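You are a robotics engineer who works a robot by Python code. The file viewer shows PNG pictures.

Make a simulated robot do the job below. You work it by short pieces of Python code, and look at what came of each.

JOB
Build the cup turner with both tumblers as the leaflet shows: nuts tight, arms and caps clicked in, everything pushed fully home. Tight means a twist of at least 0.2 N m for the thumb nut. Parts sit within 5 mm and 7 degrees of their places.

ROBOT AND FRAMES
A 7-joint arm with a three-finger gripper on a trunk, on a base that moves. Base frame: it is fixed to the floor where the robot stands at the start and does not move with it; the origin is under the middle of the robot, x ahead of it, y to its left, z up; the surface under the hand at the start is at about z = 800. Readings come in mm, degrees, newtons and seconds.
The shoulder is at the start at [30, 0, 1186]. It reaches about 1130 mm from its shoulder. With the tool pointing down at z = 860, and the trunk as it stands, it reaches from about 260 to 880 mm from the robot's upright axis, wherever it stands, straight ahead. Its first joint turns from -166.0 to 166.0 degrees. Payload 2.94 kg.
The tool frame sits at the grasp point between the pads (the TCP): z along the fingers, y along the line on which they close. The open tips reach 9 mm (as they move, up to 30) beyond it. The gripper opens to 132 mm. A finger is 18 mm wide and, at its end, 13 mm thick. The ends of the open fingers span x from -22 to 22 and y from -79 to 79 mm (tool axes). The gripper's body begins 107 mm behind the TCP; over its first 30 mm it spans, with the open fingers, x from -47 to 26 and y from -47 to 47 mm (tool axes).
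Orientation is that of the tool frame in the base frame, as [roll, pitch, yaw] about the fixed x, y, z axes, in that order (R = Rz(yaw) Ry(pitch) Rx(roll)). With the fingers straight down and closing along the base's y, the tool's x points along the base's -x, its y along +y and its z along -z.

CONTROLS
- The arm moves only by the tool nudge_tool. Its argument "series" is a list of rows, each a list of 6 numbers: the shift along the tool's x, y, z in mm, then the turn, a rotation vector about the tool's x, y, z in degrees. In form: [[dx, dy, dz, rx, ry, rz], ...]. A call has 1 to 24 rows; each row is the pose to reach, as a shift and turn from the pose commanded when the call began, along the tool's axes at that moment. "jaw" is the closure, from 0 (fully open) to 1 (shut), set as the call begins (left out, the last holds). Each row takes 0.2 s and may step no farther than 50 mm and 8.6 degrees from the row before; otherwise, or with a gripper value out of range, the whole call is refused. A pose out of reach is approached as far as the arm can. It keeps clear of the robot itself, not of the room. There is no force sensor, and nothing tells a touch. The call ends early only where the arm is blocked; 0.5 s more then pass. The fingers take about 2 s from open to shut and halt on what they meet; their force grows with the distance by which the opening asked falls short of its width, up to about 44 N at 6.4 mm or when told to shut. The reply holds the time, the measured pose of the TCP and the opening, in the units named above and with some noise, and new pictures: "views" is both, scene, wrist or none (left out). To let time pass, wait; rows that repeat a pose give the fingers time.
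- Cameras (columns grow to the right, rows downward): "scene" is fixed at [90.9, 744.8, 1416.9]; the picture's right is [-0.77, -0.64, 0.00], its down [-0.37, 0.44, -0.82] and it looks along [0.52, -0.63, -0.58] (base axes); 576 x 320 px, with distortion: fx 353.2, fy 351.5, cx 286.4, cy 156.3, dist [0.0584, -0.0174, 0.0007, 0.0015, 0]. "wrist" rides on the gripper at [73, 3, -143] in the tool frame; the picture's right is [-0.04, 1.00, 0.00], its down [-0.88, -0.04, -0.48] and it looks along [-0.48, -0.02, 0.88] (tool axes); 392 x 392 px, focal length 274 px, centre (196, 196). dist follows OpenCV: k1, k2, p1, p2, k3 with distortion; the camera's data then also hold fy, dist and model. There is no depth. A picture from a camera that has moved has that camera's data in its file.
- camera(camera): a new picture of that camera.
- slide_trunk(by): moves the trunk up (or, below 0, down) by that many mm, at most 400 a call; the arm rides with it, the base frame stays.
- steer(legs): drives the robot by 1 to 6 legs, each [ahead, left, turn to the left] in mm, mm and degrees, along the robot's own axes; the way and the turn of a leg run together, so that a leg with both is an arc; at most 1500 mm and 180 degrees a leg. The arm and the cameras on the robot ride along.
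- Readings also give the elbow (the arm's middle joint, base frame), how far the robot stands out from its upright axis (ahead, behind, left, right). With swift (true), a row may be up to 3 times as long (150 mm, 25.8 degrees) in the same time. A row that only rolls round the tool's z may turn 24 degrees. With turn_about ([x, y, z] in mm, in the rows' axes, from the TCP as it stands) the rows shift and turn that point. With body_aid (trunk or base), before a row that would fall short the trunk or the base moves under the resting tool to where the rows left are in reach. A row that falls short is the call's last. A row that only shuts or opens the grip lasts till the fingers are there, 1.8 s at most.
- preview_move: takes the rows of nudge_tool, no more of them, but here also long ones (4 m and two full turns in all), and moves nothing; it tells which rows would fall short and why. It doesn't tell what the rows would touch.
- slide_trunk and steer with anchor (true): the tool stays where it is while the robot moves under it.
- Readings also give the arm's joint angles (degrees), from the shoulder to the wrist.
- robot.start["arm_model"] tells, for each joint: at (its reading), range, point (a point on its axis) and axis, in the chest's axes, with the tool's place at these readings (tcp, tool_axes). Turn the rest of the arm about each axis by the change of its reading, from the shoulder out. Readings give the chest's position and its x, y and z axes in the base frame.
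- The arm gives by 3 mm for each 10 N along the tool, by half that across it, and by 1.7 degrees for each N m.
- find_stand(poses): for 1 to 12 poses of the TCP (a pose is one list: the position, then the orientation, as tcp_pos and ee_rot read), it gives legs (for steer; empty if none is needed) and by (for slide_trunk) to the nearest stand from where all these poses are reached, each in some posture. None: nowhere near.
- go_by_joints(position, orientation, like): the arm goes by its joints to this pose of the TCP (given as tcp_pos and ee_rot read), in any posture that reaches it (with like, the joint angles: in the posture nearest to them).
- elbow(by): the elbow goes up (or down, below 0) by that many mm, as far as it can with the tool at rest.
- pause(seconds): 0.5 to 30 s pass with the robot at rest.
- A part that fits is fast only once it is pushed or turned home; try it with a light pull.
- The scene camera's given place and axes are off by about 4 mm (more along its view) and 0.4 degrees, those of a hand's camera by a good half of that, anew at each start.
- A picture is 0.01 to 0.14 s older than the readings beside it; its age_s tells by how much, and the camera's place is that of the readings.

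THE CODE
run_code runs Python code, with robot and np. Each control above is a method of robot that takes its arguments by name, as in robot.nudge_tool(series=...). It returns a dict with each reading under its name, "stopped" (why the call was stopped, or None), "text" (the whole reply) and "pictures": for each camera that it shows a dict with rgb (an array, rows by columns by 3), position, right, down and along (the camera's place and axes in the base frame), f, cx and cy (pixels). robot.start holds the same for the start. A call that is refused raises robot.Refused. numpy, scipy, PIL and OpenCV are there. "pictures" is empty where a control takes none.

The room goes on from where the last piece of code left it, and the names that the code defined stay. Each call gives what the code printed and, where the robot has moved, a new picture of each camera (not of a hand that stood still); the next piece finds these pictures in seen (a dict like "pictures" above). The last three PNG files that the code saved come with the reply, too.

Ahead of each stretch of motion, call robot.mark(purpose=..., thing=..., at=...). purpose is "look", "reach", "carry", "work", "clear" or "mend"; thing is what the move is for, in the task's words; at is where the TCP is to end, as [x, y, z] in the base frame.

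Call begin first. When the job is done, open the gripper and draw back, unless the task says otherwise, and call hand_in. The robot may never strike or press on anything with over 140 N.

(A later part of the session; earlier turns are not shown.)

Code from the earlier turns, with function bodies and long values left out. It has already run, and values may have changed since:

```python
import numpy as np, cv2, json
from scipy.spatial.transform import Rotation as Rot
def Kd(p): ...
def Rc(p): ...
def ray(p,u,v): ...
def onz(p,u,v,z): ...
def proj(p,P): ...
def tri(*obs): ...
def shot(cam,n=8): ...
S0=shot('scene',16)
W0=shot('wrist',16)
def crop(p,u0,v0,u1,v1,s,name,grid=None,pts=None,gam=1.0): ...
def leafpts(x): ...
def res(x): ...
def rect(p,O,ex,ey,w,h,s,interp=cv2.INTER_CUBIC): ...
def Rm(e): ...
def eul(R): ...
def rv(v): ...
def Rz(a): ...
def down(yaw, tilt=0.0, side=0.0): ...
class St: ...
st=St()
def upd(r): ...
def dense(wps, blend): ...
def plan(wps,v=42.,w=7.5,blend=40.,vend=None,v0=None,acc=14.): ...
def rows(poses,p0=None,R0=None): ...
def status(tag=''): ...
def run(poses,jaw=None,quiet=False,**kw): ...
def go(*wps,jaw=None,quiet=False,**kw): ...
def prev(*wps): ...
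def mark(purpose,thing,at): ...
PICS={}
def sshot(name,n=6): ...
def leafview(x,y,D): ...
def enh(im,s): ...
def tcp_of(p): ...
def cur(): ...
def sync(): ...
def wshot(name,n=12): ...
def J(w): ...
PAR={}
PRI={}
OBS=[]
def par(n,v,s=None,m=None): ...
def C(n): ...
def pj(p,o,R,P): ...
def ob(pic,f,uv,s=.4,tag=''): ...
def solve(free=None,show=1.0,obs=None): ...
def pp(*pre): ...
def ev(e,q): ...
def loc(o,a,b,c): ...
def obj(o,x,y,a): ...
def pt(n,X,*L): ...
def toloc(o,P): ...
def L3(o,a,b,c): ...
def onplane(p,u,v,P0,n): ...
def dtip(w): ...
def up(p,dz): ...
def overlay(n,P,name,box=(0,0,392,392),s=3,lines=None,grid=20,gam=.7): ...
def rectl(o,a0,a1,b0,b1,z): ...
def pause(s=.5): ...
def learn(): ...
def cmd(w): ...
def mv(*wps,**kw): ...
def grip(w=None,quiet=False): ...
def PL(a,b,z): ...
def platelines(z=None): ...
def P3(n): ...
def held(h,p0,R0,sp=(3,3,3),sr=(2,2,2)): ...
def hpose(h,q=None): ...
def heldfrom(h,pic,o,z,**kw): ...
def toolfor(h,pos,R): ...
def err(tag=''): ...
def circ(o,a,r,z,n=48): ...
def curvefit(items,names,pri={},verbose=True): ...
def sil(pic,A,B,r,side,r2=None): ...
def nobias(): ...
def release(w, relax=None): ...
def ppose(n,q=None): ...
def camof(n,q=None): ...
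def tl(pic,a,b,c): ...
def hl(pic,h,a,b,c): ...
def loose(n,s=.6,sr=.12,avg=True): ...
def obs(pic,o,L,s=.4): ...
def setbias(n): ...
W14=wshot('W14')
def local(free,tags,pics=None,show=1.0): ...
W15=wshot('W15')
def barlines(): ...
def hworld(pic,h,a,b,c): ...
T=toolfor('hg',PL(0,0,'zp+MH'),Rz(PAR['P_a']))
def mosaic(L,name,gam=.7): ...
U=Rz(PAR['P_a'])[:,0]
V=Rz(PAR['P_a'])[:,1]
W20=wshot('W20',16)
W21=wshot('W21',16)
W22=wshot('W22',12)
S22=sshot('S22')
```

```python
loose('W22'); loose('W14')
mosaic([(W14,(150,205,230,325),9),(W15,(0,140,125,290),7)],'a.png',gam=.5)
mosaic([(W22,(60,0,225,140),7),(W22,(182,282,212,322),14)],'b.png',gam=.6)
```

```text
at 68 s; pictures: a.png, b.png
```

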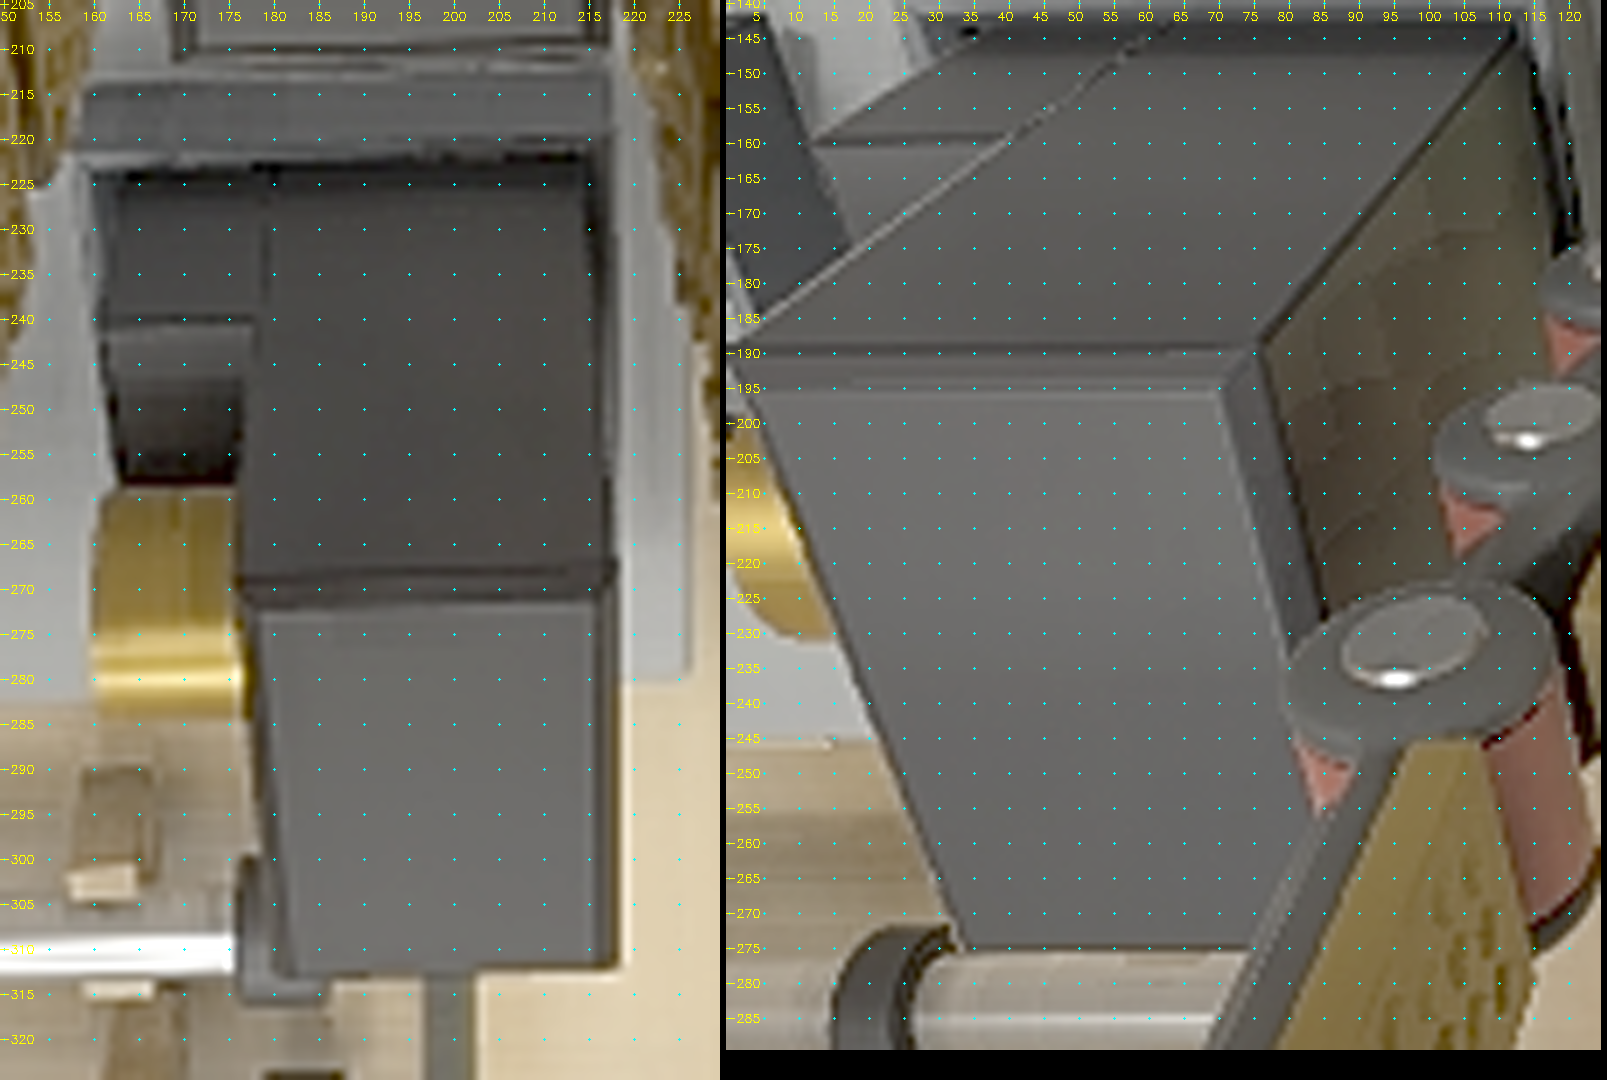

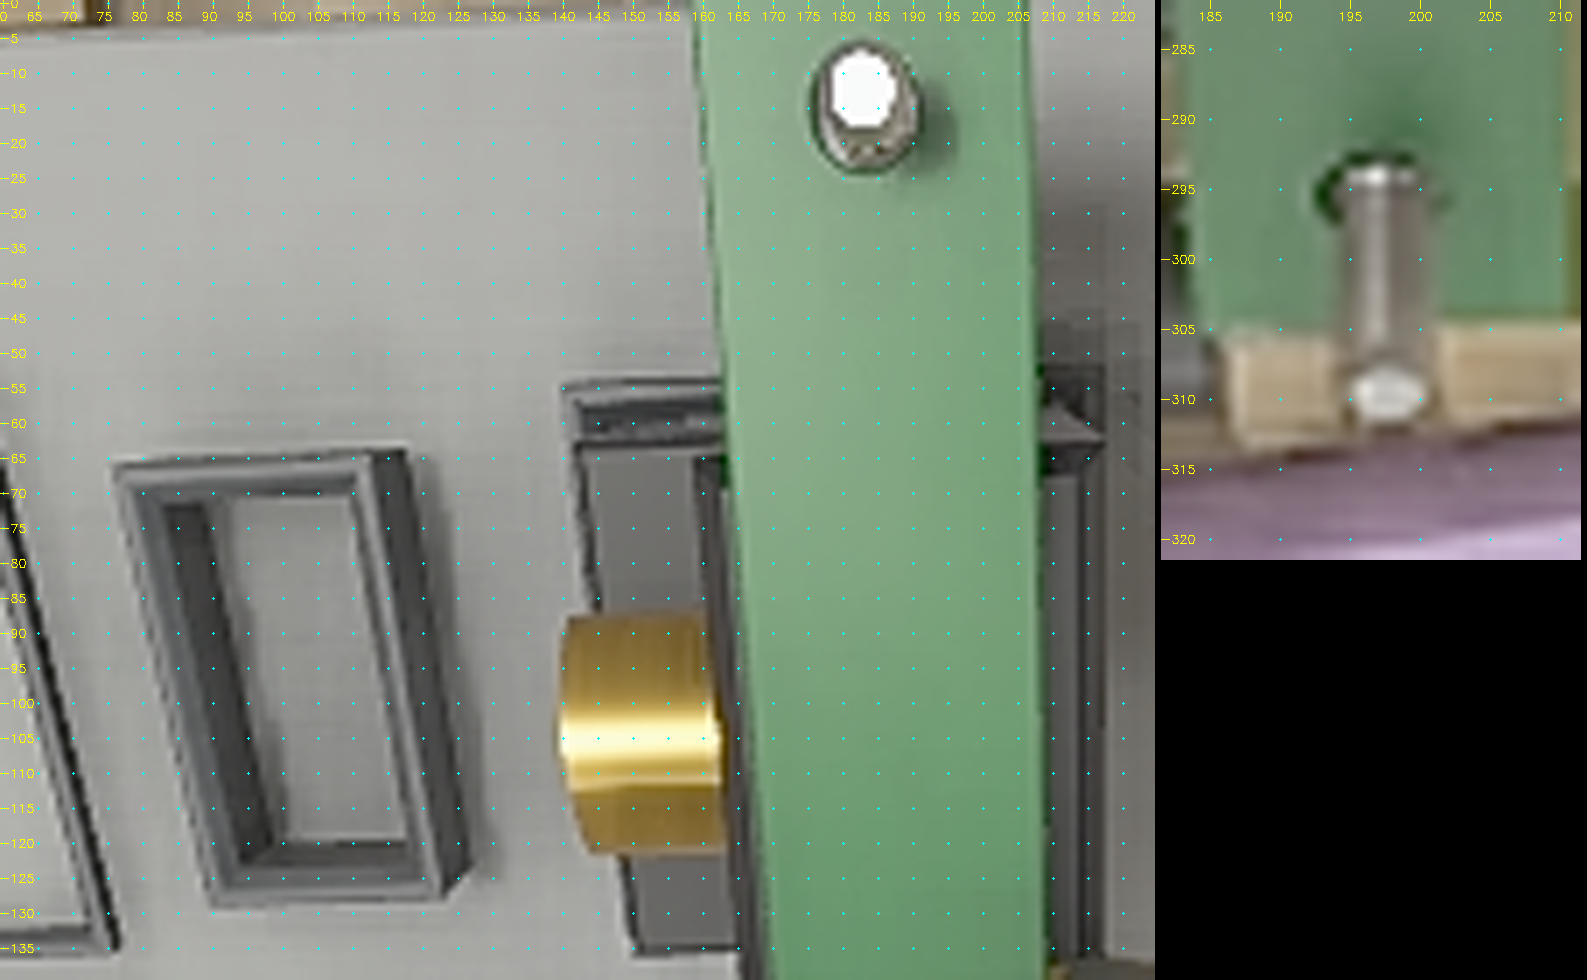

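```python
obj('mR',*PL(17,-52,0)[:2],190); par('mRz',823); par('Mc',2); par('Mt',2)
obs('W15','mR',[('Mc','-Mhw+Mc','mRz+MH+Mt',70.5,195.5),('Mdu-Mc','-Mhw+Mc','mRz+MH+Mt',3,195.5),('Mdu-Mc','Mhw-Mc','mRz+MH+Mt',33.5,275),(0,'-Mhw','mRz+MH',75.5,189),('Mdl','-Mhw','mRz+Mhs',11.5,159.3)])
obs('W14','mR',[('Mdu-Mc','-Mhw+Mc','mRz+MH+Mt',178.3,272.5),('Mc','-Mhw+Mc','mRz+MH+Mt',215.5,271.3),('Mdu-Mc','Mhw-Mc','mRz+MH+Mt',182,313),('Mc','Mhw-Mc','mRz+MH+Mt',215.5,312),('Mdu','-Mhw','mRz+MH',175.5,269),(0,'-Mhw','mRz+MH',218.3,267.3),('Mdl','-Mhw','mRz+Mhs',160.5,240.5)])
obs('W14','P',[('Ba0','Pl+Bw','zp+Bh',81.3,123.3),('Ba0','Pl-Bw','zp+Bh',94.5,178.7),(0,'Pst','zp+Psh',184.8,107.2),('Sa0','Pl+Sw','zp+Sh',142.7,111.7),('Sa0','-Pl+Sw','zp+Sh',157.3,221.3)])
obs('W15','G',[(0,'GH','zb+GT',181.3,16.5),(0,'-GH','zb+GT',196,273.4),('-GW','-GL','zb+GT',183.7,283),('GW','-GL','zb+GT',209.2,282.2)])
obs('W22','P',[(0,'Pst','zp+Psh',182.7,12.3),(0,'-Pst','zp+Psh',197.5,309.5),('Ba0','Pl+Bw','zp+Bh',75.5,66),('Ba1','Pl+Bw','zp+Bh',112,64.3),('Ba0','Pl-Bw','zp+Bh',89.7,129.3),('Ba1','Pl-Bw','zp+Bh',123,128),('Ba1','Pl+Bw','zp',117.7,63.8),('Sa0','Pl+Sw','zp+Sh',139.5,54.6),('Ta1','Pl-Tw','zp+Th',75.5,136)])
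PRI.pop('hg_tz'); par('hg_tz',30.6,1.)
solve(); pp('z','M','mR','G','hg','Psh','W22')
print('bar top',hworld('W22','hg',0,0,'GT')[2],'bar bottom',hworld('W22','hg',0,0,0)[2],'motor top',PAR['mRz']+PAR['MH']+PAR['Mt'],'stud top',PAR['zp']+PAR['Psh'])
```

```text
res W0 P 0 -Pst [301.  286.3] [0.1 1.1]
  res W0 fing [297.5 212.5] [-0.2 -1.1]
rms 0.5279918534460952
zb=809.50±0.71; Mdu=33.67±0.15; Mdl=49.55±0.19; Mhw=25.77±0.10; MH=71.98±0.50; Mhs=35.50±0.53; zp=822.66±0.82; Psh=96.96±0.52; G_x=787.36±0.38; G_y=126.81±0.42; G_a=12.58±0.14; GL=111.38±0.30; GW=12.06±0.12; GT=6.28±0.61; GH=99.80±0.30; hg_tx=-13.52±0.36; hg_rx=-0.09±0.76; hg_ty=-0.23±0.19; hg_ry=0.12±0.58; hg_tz=30.67±0.86; hg_rz=-0.08±0.11; W22.x=0.61±0.29; W22.rx=0.00±0.10; W22.y=-0.86±0.28; W22.ry=0.04±0.09; W22.z=0.60±0.43; W22.rz=0.00±0.08; mR_x=738.06±0.36; mR_y=121.67±0.55; mR_a=190.06±0.21; mRz=823.66±0.90; Mc=2.16±0.10; Mt=1.87±0.26
bar top 905.8622978878539 bar bottom 899.5777482449641 motor top 897.5082300579606 stud top 919.6278361307185
at 68 s; pictures: none, as the robot has not moved
```

```python
XB,e=tri((C('W0'),149,267.4),(C('W9'),198.7,324.6),(C('S0'),303.2,107.5)); print('nutB',XB,e)
XA,e=tri((C('W0'),137,169.6),(C('W9'),65,309.5),(C('S0'),348.5,125.6)); print('nutA',XA,e)
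def lobes(pic,X,L):
    P=np.array([onz(C(pic),u,v,X[2])-X for u,v in L]); a=np.degrees(np.arctan2(P[:,1],P[:,0]))
    return np.hypot(P[:,0],P[:,1]).mean(), np.degrees(np.angle(np.exp(8j*np.radians(a)).sum()))/8
print(lobes('W0',XB,[(146,272.3),(152.8,272.3),(156.5,269),(156.5,264.5),(152,261.3),(145.5,261.3),(142,265),(141.7,268.5)]))
print(lobes('W0',XA,[(138,177.8),(144,175.8),(146.7,169.5),(143.5,163.3),(136.7,161),(130.3,163.5),(127.6,169.5),(131.3,175.8)]))
rB,aB=lobes('W0',XB,[(146,272.3),(152.8,272.3),(156.5,269),(156.5,264.5),(152,261.3),(145.5,261.3),(142,265),(141.7,268.5)])
psi=aB+22.5; psi+=45*round((92-psi)/45); print(psi)
Rg=down(psi); g=np.array([XB[0],XB[1],809+3+30])
mark('clear','green clamp bar',up(st.p,40))
go((up(st.p,7.5),st.R),v=8,v0=8,vend=8,quiet=True)
grip(44,True)
mark('reach','thumb nut',g)
nobias(); p0=st.p.copy()
mv((up(p0,50),down(-72)),(np.array([745,-20,975.]),down(15)),(up(g,100),down(psi-12)),(up(g,32),Rg),blend=[25,60,40],v=36,w=8.3,acc=8,vend=3,v0=5)
pause()
W23=wshot('W23'); loose('W23'); setbias('W23'); S23=sshot('S23')
def ring(X,r,n=33): return np.array([X+r*np.array([np.cos(t),np.sin(t),0]) for t in np.linspace(0,2*np.pi,n)])
overlay('W23',None,'a.png',(130,110,250,200),12,[ring(XB,14)],5,.7)
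crop(S23,205,95,285,180,9,'c.png',5,gam=.6)
```

```text
nutB [ 769.1 -164.7  825.7] [array([-0.1, -0. ]), array([-0.3,  0.6]), array([-0.2,  0.2])]
nutA [ 577.5 -159.4  825.2] [array([-0.1, -0.1]), array([-0.2,  0.6]), array([-0.2,  0.2])]
(np.float64(14.34381724613587), np.float64(18.859050958251192))
(np.float64(13.803735588499089), np.float64(-3.2609442768178827))
86.35905095825119
 t 76.4 tcp [ 768.8 -167.4  875.8] err [-0.3 -2.7  1.8] rot err [-0.11, -0.09, -0.06] open 43.8 J [12.8, 50.1, 19.5, 57.9, -0.1, 52.1, -99.0] 
W23 settled [ 770.3 -165.3  875. ] err [ 1.1 -0.7  1. ] [-0.15, -0.03, -0.06]
bias [ 0.5 -1.7  1.3] [-0.13, -0.06, -0.06]
at 77 s; pictures: scene, wrist, a.png, c.png
```

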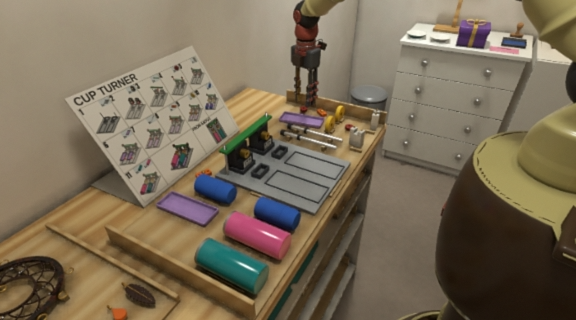

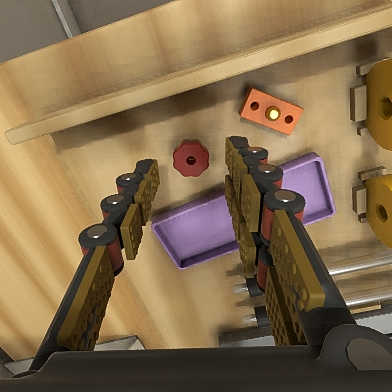

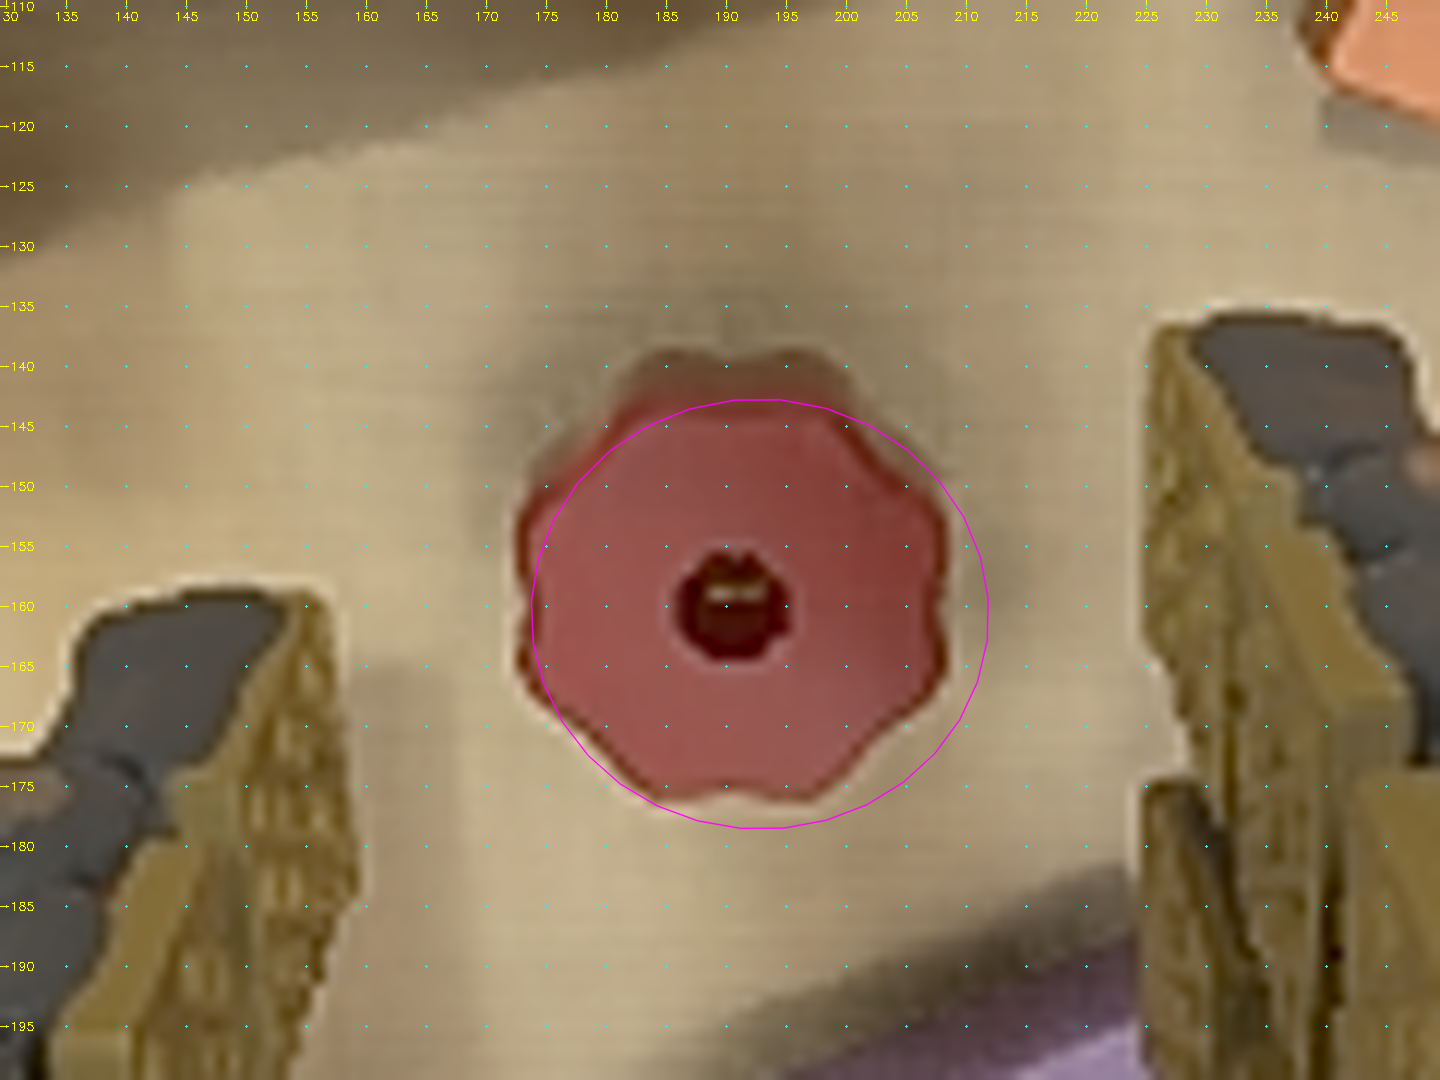

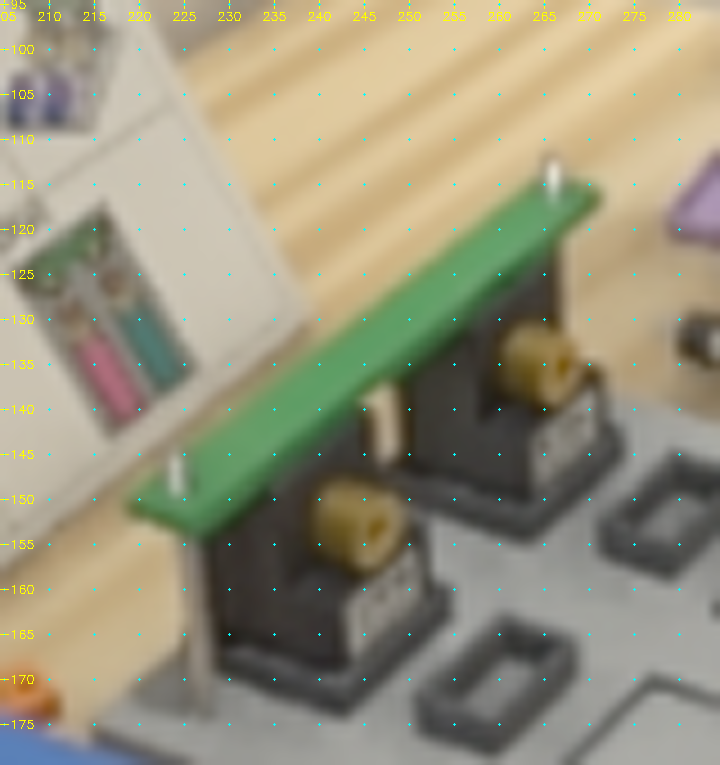

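```python
XB,e=tri((C('W0'),149,267.4),(C('W9'),198.7,324.6),(C('S0'),303.2,107.5),(C('W23'),190.5,160)); print(XB,e)
XB=onz(C('W23'),190.5,160,XB[2]); 
rB,aB=lobes('W23',XB,[(172.7,153.3),(173,165.3),(184.5,176.3),(196.7,176.3),(208,165.5),(208.2,153.5),(197,142.8),(184.5,142.8)])
psi=aB+22.5; psi+=45*round((90-psi)/45); print(XB,rB,psi)
Rg=down(psi); g=np.array([XB[0],XB[1],XB[2]-12.5+30])
mv((up(g,15),Rg),(g,Rg),v=7,acc=3,vend=2,v0=4,blend=4,quiet=True,jaw=J(38))
grip(); err()
W24=wshot('W24'); loose('W24')
overlay('W24',None,'a.png',(130,120,250,210),10,[ring(XB,13.8)],5,.7)
```

```text
[ 769.9 -165.4  825.1] [array([-0.4,  0. ]), array([0.2, 0.5]), array([-0.3,  0.2]), array([1.1, 0.1])]
[ 770.7 -165.5  825.1] 13.803312110278457 83.55452434648274
 t 79.5 tcp [ 768.5 -165.6  844.4] err [-1.7 -1.7  3.1] rot err [0.0, 0.22, -0.11] open 27.1 J [12.7, 53.1, 19.8, 56.3, 0.2, 50.6, -96.4] 
 at [ 769.8 -164.2  844.3] defl(plate u,v,z) [-0.64, 1.51, 1.74] rot [0.19, 0.15, 0.02] open 27.1
W24 settled [ 769.8 -164.2  844.3] err [-0.4 -0.3  3. ] [0.06, 0.08, -0.04]
at 80 s; pictures: scene, wrist, a.png
```

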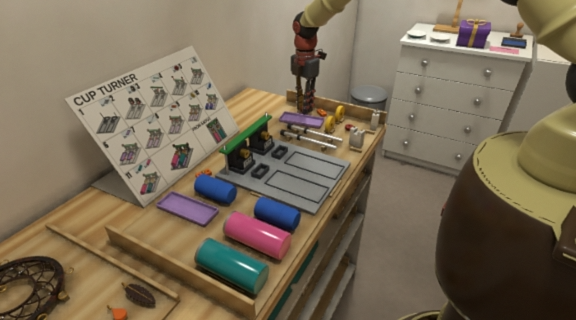

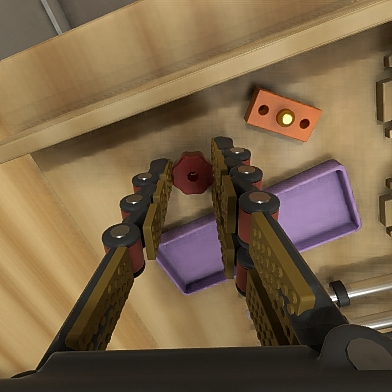

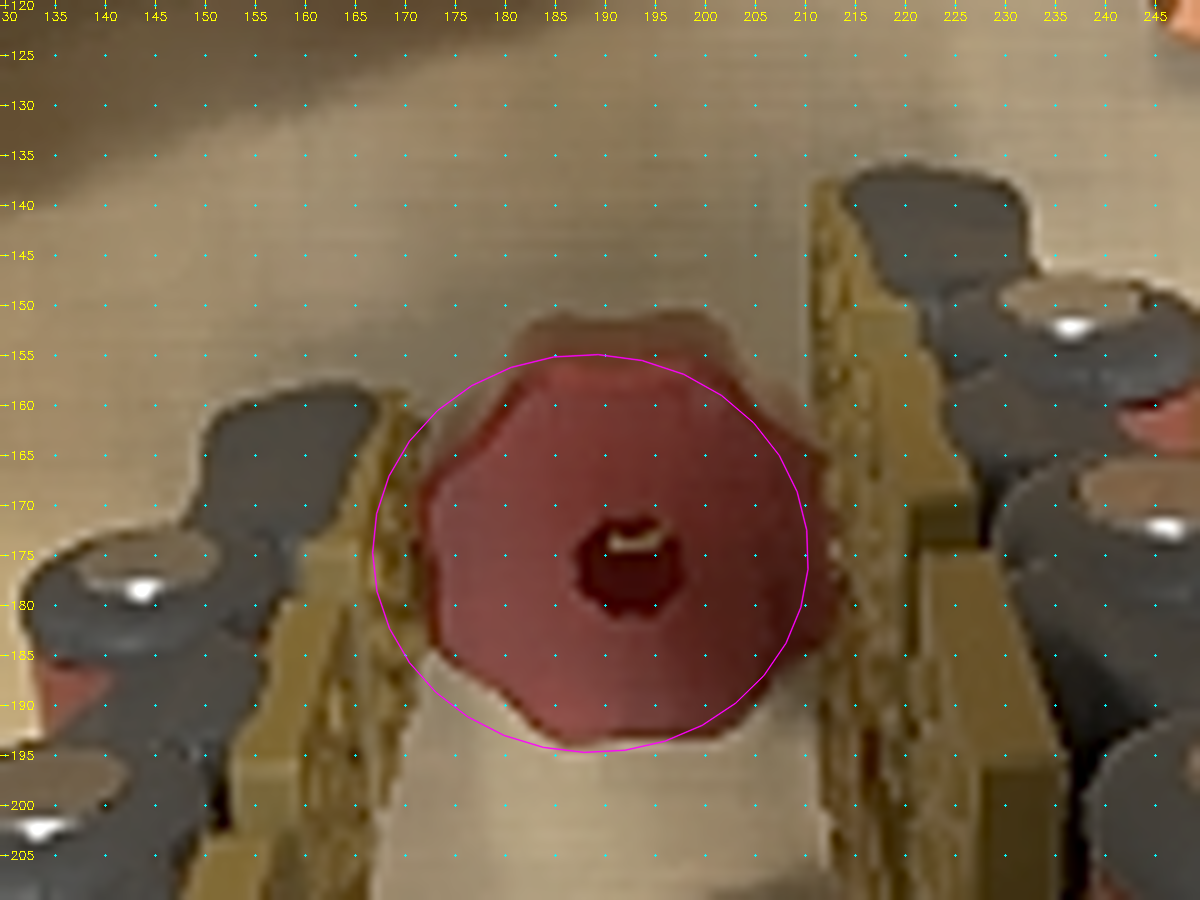

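```python
def intool(pic,u,v,z):
    tp,tR=ppose(pic); X=onplane(C(pic),u,v,tp+tR[:,2]*z,tR[:,2]); return tR.T@(X-tp)
zt=ppose('W24')[0][2]-XB[2]; nB=intool('W24',192.5,176,zt); print(nB)
ZST=PAR['zp']+PAR['Psh']; NH=XB[2]-808.5
SR=PL(0,'-Pst',ZST); SL=PL(0,'Pst',ZST); print(SR,SL,NH)
def nutpose(S,n,psi,h):
    R=down(psi); return (S+[0,0,h+NH]-R@n,R)
T=nutpose(SR,nB,170,30); prev(cmd(T))
mark('carry','thumb nut',nutpose(SR,nB,170,-5)[0])
p0=st.p+st.b; nobias()
mv((up(p0,90),down(psi+8)),(np.array([745,-30,1003.]),down(150)),(up(T[0],14),T[1]),T,blend=[45,50,12],v=32,w=8,acc=7,vend=2,v0=4)
pause()
W25=wshot('W25'); loose('W25'); setbias('W25')
overlay('W25',[SR],'a.png',(90,60,330,260),6,platelines(),10,.7)
```

```text
[ 0.1  0.8 19.3]
[729.4  72.3 919.6] [693.5 268.6 919.6] 16.56657352615298
every row is in reach
 t 84.1 tcp [729.9  70.7 986.1] err [ 0.5 -2.4  0.6] rot err [0.13, 0.18, -0.2] open 27.1 J [-5.6, 34.4, 21.2, 69.5, 0.3, 54.8, -164.3] 
W25 settled [730.1  72.1 986. ] err [ 0.7 -1.   0.5] [0.23, 0.19, -0.13]
bias [ 0.4 -1.9  0.6] [0.18, 0.19, -0.17]
at 85 s; pictures: scene, wrist, a.png
```

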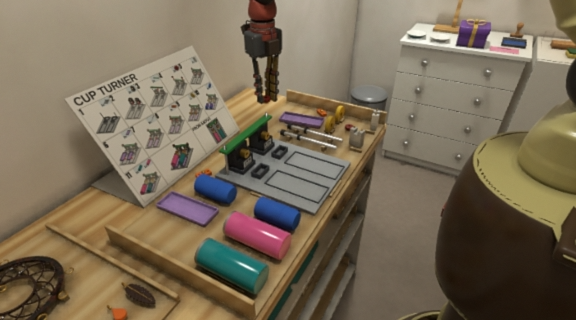

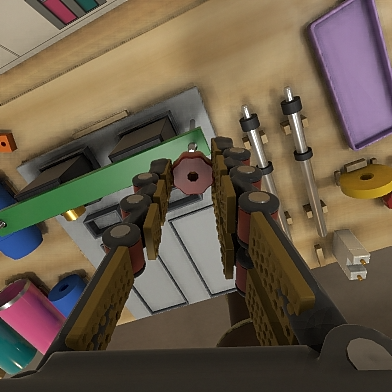

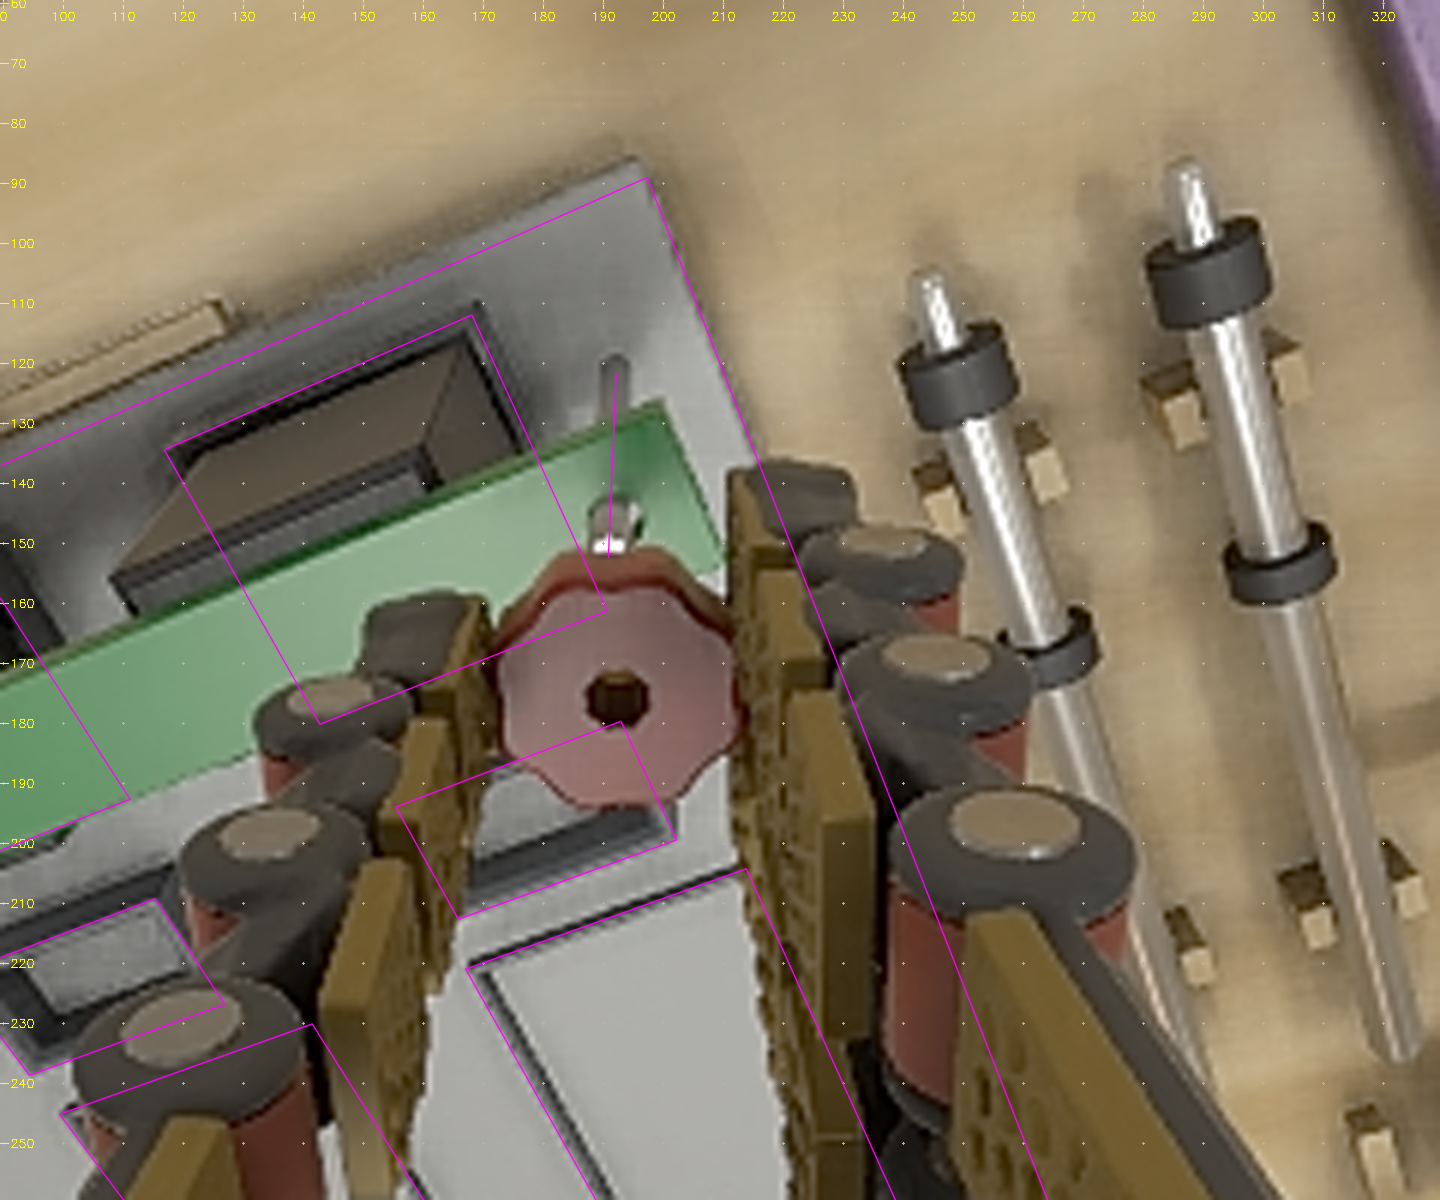

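```python
obs('W25','P',[(0,'-Pst','zp+Psh',190.8,151.8),(0,'-Pst','zp',191.9,121),('Sa1','-Pl-Sw','zp+Sh',168,112),('Sa1','-Pl+Sw','zp+Sh',116.8,134.4),('Ta1','-Pl+Tw','zp+Th',167,220.8),('Ba0','-Pl-Bw','zp+Bh',202.2,199.4)])
local(['W25'],['P '],['W25']); setbias('W25')
T=nutpose(SR,nB,170,2.5); mv((up(T[0],12),T[1]),T,v=6,acc=2,v0=3,vend=2,blend=3,quiet=True); pause(); err()
W26=wshot('W26'); loose('W26')
mosaic([(W25,(160,105,220,160),13),(W26,(160,115,220,170),13)],'a.png')
```

```text
rms 0.44899215148086313
bias [ 0.3 -1.9  0.6] [0.18, 0.22, -0.18]
 at [730.2  73.2 958.8] defl(plate u,v,z) [0.73, -0.0, 0.82] rot [-0.11, -0.3, 0.27] open 27.1
W26 settled [730.2  73.2 958.8] err [ 1.1 -1.8  1.4] [0.06, -0.08, 0.09]
at 87 s; pictures: scene, wrist, a.png
```

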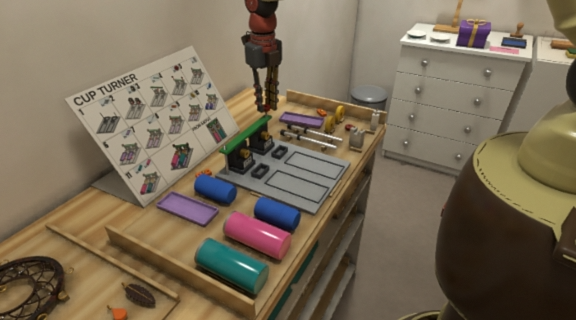

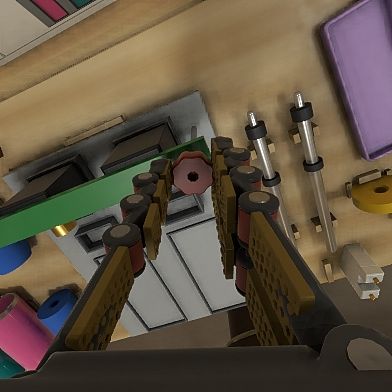

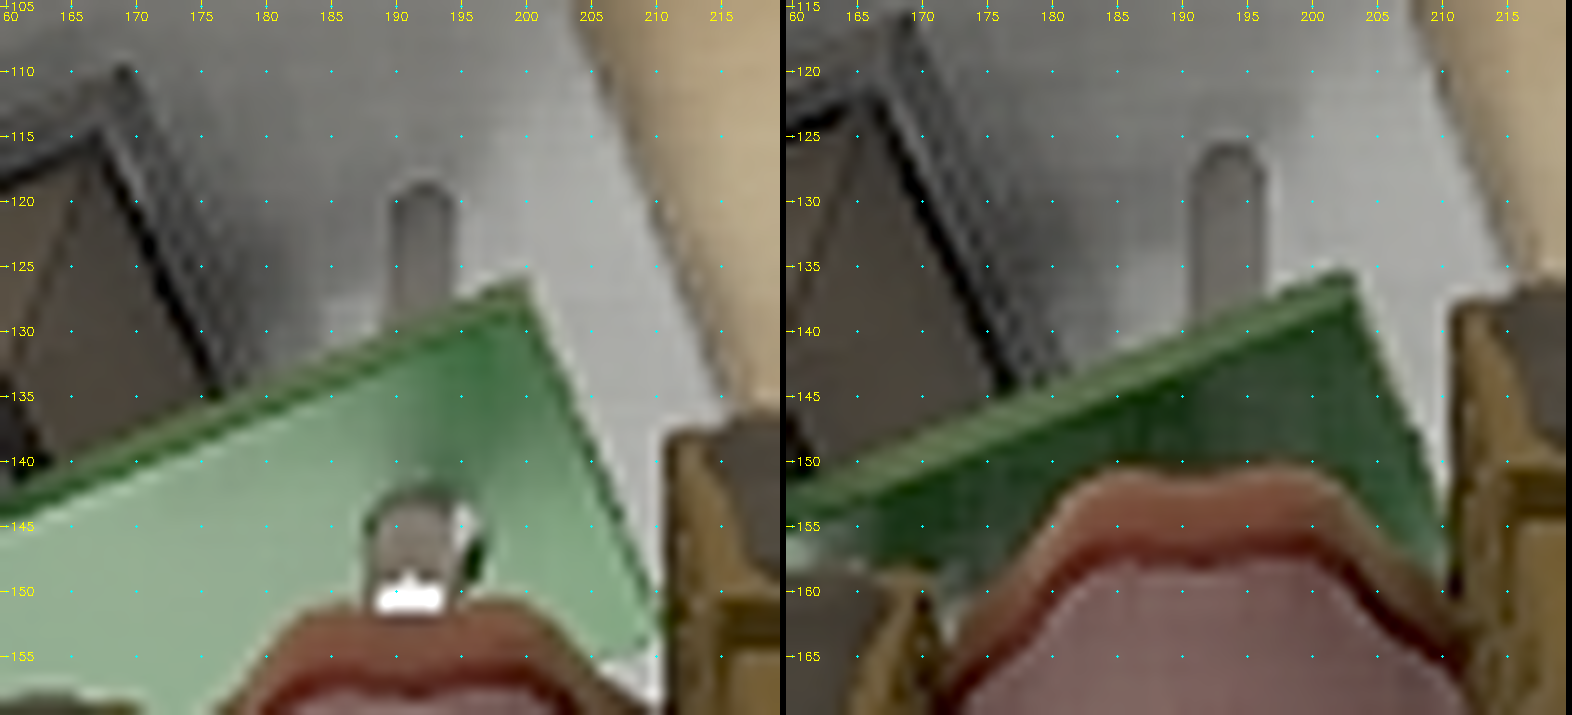

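```python
def ortho(c,X,half,s):
    return rect(c,np.array(X,float)-[half,half,0],np.array([1.,0,0]),np.array([0,1.,0]),2*half,2*half,s,cv2.INTER_LINEAR)
def feat(im,sig):
    g=np.log(cv2.GaussianBlur(im.astype(np.float32),(0,0),sig)+12); return g-cv2.GaussianBlur(g,(0,0),sig*3.5)
def match(a,b,X,half=7,srch=4,s=5):
    A=feat(ortho(C(a),X,half+srch,s),2.5); B=feat(ortho(C(b),X,half+srch,s),2.5); k=int(srch*s)
    r=cv2.matchTemplate(B,A[k:-k,k:-k],cv2.TM_CCOEFF_NORMED); j,i=np.unravel_index(r.argmax(),r.shape)
    if not(0<i<r.shape[1]-1 and 0<j<r.shape[0]-1): return None,0
    dx=.5*(r[j,i-1]-r[j,i+1])/(r[j,i-1]-2*r[j,i]+r[j,i+1]); dy=.5*(r[j-1,i]-r[j+1,i])/(r[j-1,i]-2*r[j,i]+r[j+1,i])
    return proj(C(b),np.array(X)+[(i+dx-k)/s,-(j+dy-k)/s,0])[0],float(r[j,i])
def track(a,b,Xs,thr=.8,half=7,solveit=True):
    OBS[:]=[o for o in OBS if not(o[0]==b and o[4]=='trk')]; out=[]
    for X in Xs:
        uv,sc=match(a,b,X,half); out.append(round(sc,2))
        if sc>thr: ob(b,(lambda q,X=np.array(X):X),uv,.3,'trk')
    print('scores',out)
    if solveit: local([b+'.'],['trk','P '],[b],show=.8)
Xs=[onz(C('W25'),200,128.3,905.9),PL(0,'-Pst','zp'),PL('Sa1','-Pl-Sw','zp+Sh'),PL('Sa1','-Pl+Sw','zp+Sh'),PL('Ta1','-Pl+Tw','zp+Th'),onz(C('W25'),196,85.5,815),PL('Ba0','Pl+Bw','zp+Bh')]
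track('W25','W26',Xs); setbias('W26')
def nuterr(pic,n,S):
    tp,tR=ppose(pic); e=tp+tR@(n+[0,0,NH])-S; print('nut bottom - stud tip',np.round(e,2).tolist()); return e
e=nuterr('W26',nB,SR)
```

```text
scores [0.79, 0.86, 0.91, 0.96, 0.65, 0.9, 0.91]
rms 0.35696370414601203
bias [ 0.1 -1.7  1.3] [0.09, -0.09, 0.12]
nut bottom - stud tip [-0.01, 0.19, 3.21]
at 87 s; pictures: none, as the robot has not moved
```

```python
def avgpose():
    p,R=cur(); return (p+st.mp)/2, Rot.from_matrix([R,st.mR]).mean().as_matrix()
def err(tag=''):
    p,R=avgpose(); e=p-st.p-st.b; print(tag,'at',p,'defl(u,v,z)',np.round(Rz(PAR['P_a']).T@e,1).tolist(),'rot',np.round(Rot.from_matrix(R@(st.bR@st.R).T).as_rotvec(degrees=True),2).tolist(),'open',st.last['opening'],'J7',st.last['joint angles'][6]); return p,R
go((st.p+[0,-.2,-9],st.R),v=3,acc=2,v0=2,vend=2,quiet=True); pause(); p,R=err()
print('nut bottom above bar',p[2]-nB[2]-NH-905.9)
```

```text
at [729.4  73.1 949.9] defl(u,v,z) [0.1, -0.0, 0.2] rot [0.05, -0.01, -0.01] open 27.1 J7 -164.4
nut bottom above bar 8.13220202106595
at 88 s; pictures: scene, wrist
```

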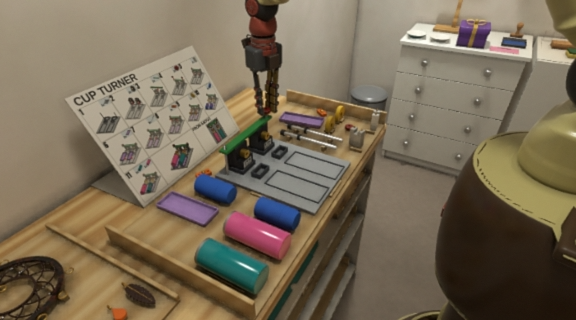

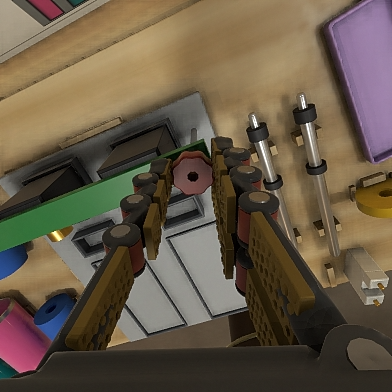

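```python
go((st.p+[0,0,-7],st.R),v=3,acc=2,v0=2,vend=2,quiet=True); pause(); p,R=err()
print('nut bottom above bar',p[2]-nB[2]-NH-905.9)
W27=wshot('W27'); loose('W27')
mosaic([(W26,(165,145,220,200),12),(W27,(165,145,220,200),12)],'a.png',gam=.55)
```

```text
at [729.3  72.5 944.9] defl(u,v,z) [-0.0, -0.6, 2.2] rot [-0.09, -0.07, -0.07] open 27.1 J7 -164.3
nut bottom above bar 3.1308545154953435
W27 settled [729.3  73.  944.5] err [ 0.2 -1.8  3.1] [-0.01, -0.17, 0.09]
at 90 s; pictures: scene, wrist, a.png
```

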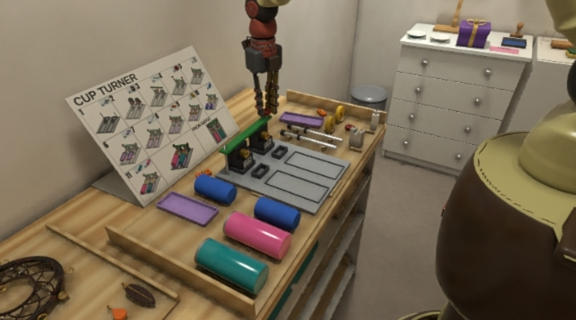

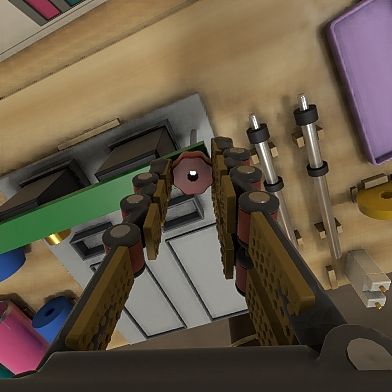

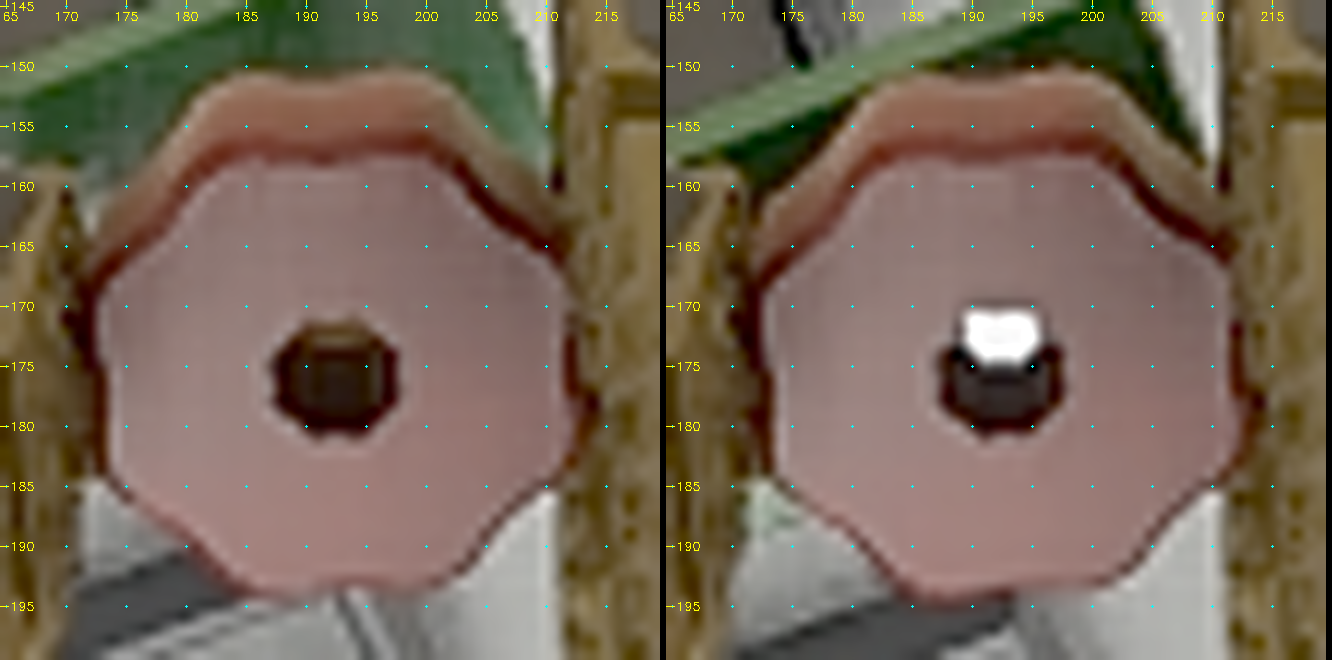

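```python
def twist(deg,n,step=18.,dz=0.,jaw=None):
    k=int(np.ceil(abs(deg)/step))+1; t=np.linspace(0,1,k+1)[1:]
    if k>3:
        w_=np.ones(k); w_[0]=w_[-1]=.5; t=np.cumsum(w_)/w_.sum()
    a=dict(series=[[0,0,round(float(dz*x),3),0,0,round(float(deg*x),3)] for x in t],turn_about=[float(n[0]),float(n[1]),0.])
    if jaw is not None: a['jaw']=jaw
    r=robot.nudge_tool(**a); upd(r); c=np.array([n[0],n[1],0.])
    Rn=st.R@rv([0,0,deg]); st.p=st.p+st.R@(c+[0,0,dz])-Rn@c; st.R=Rn
    if r['stopped']: print(r['text']); raise RuntimeError(r['stopped'])
    return r
def yawcmd(): return (eul(st.R)[2]+360)%360-180
def nutstat():
    p,R=err(); print('   yaw cmd',round(yawcmd(),1),'J7-(phi-psi)',round((st.last['joint angles'][6]+st.last['joint angles'][0]+yawcmd()+180)%360-180,2),'height',round(p[2]-nB[2]-NH-905.9,2))
nutstat()
mark('work','thumb nut',st.p)
twist(225,nB,dz=.5); pause(); nutstat()
W28=wshot('W28'); loose('W28')
mosaic([(W27,(165,145,220,200),12),(W28,(165,145,220,200),12)],'a.png',gam=.55)
```

```text
at [729.3  72.5 944.9] defl(u,v,z) [-0.0, -0.6, 2.2] rot [-0.09, -0.07, -0.07] open 27.1 J7 -164.3
   yaw cmd 170.2 J7-(phi-psi) -0.02 height 3.13
 at [728.7  71.4 944.3] defl(u,v,z) [-0.1, -0.4, 2.2] rot [-0.34, -0.14, -0.4] open 27.1 J7 61.3
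   yaw cmd -54.8 J7-(phi-psi) 0.58 height 2.59
W28 settled [729.3  72.1 944.1] err [ 0.8 -1.5  3.2] [-0.25, -0.25, -0.27]
at 93 s; pictures: scene, wrist, a.png
```

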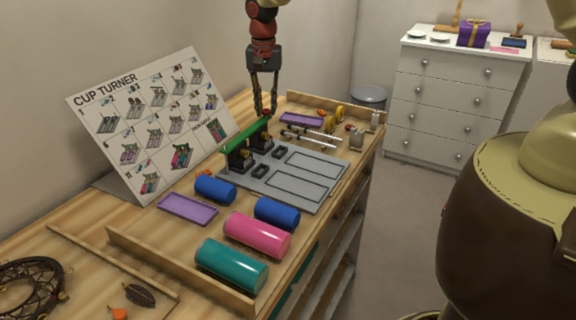

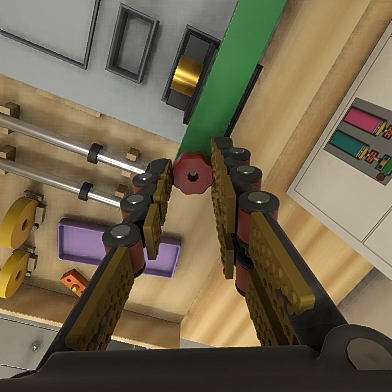

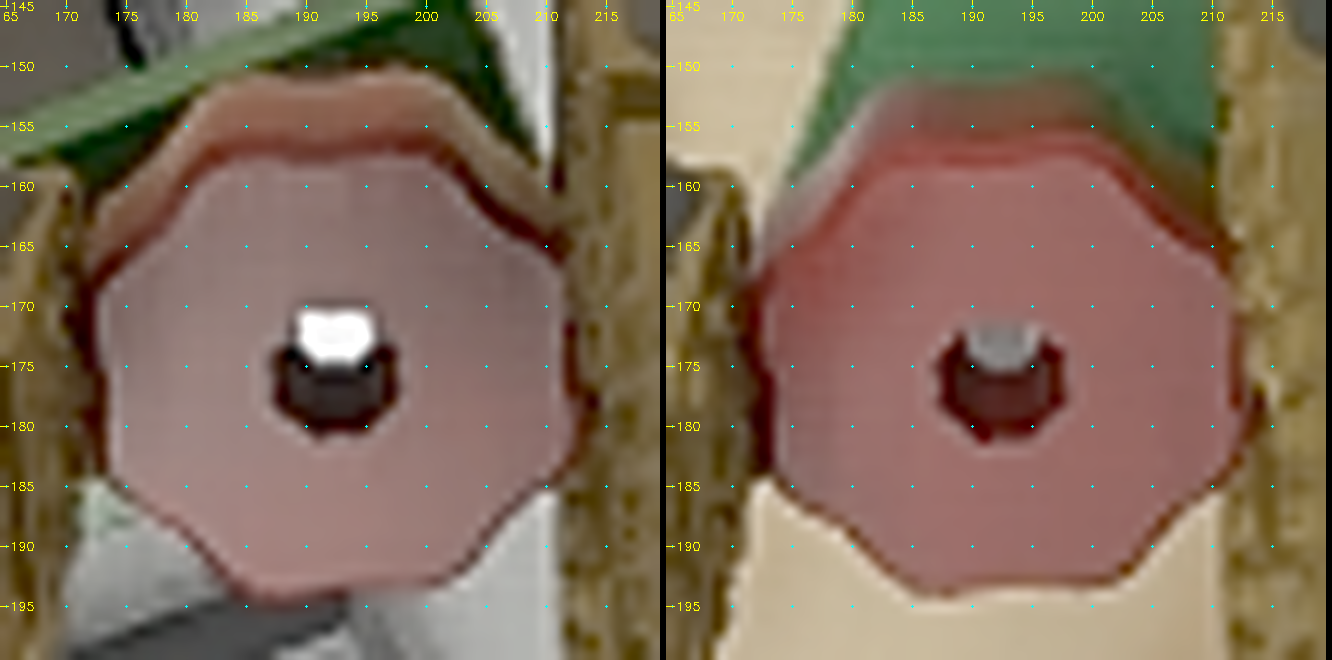

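```python
twist(100,nB,dz=.3); pause(); nutstat()
W29=wshot('W29'); loose('W29')
mosaic([(W28,(165,145,220,200),10),(W29,(165,145,220,200),10)],'a.png',gam=.55)
```

```text
at [728.7  72.  944.6] defl(u,v,z) [-0.3, -1.0, 2.7] rot [0.0, 0.39, -0.09] open 27.1 J7 160.7
   yaw cmd -154.8 J7-(phi-psi) -0.02 height 2.87
W29 settled [729.3  73.  944.4] err [ 0.6 -1.7  3.7] [0.04, 0.29, 0.04]
at 96 s; pictures: scene, wrist, a.png
```

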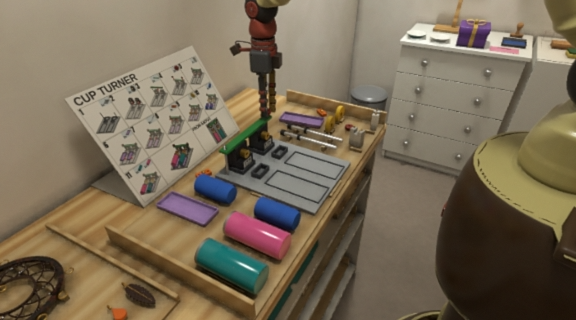

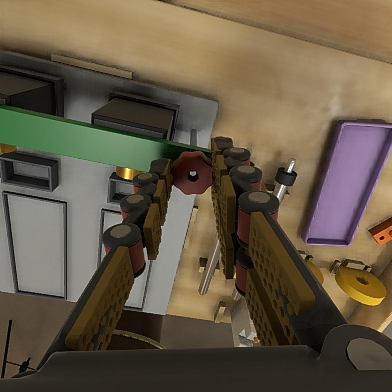

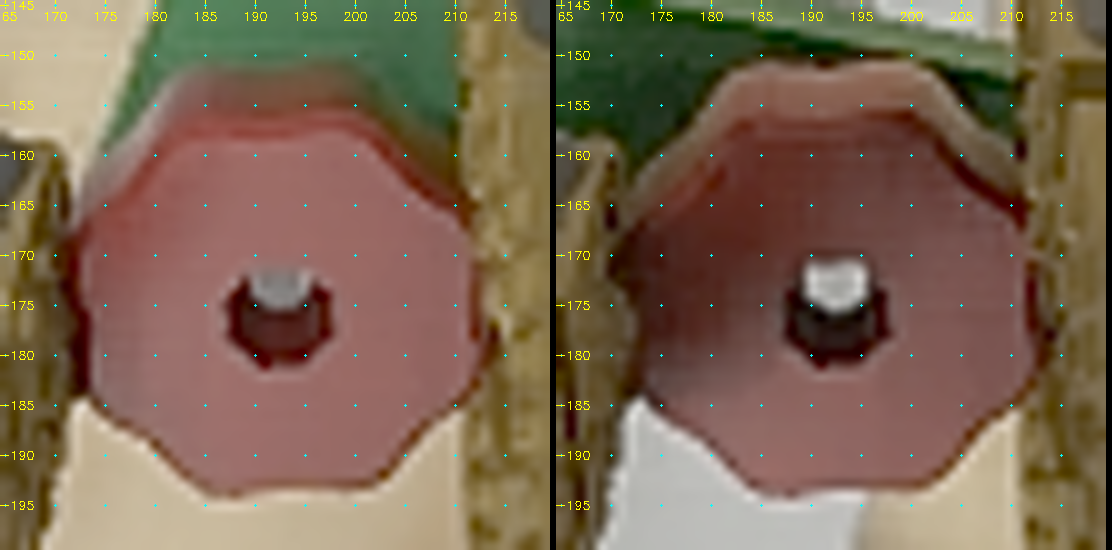

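```python
def regrip(n,back=315,w=24.3,lift=0.):
    run([(up(st.p,lift),st.R)],jaw=J(37),quiet=True)
    twist(-back,n,step=23)
    grip(w,True)
regrip(nB,lift=2.2); nutstat()
twist(160,nB,dz=1.2); pause(); nutstat()
W30=wshot('W30')
mosaic([(W29,(165,145,220,200),10),(W30,(165,145,220,200),10)],'a.png',gam=.55)
```

```text
at [730.2  72.7 944.3] defl(u,v,z) [0.7, -0.6, 0.2] rot [0.02, 0.03, 0.03] open 26.8 J7 -154.4
   yaw cmd 160.2 J7-(phi-psi) -0.02 height 2.58
 at [729.3  71.9 942.9] defl(u,v,z) [0.0, 0.3, 0.1] rot [-0.41, 0.32, -0.45] open 26.8 J7 6.5
   yaw cmd 0.2 J7-(phi-psi) 0.78 height 1.19
W30 settled [729.1  72.1 942.6] err [-0.1 -1.1  1. ] [-0.32, 0.25, -0.28]
at 104 s; pictures: scene, wrist, a.png
```

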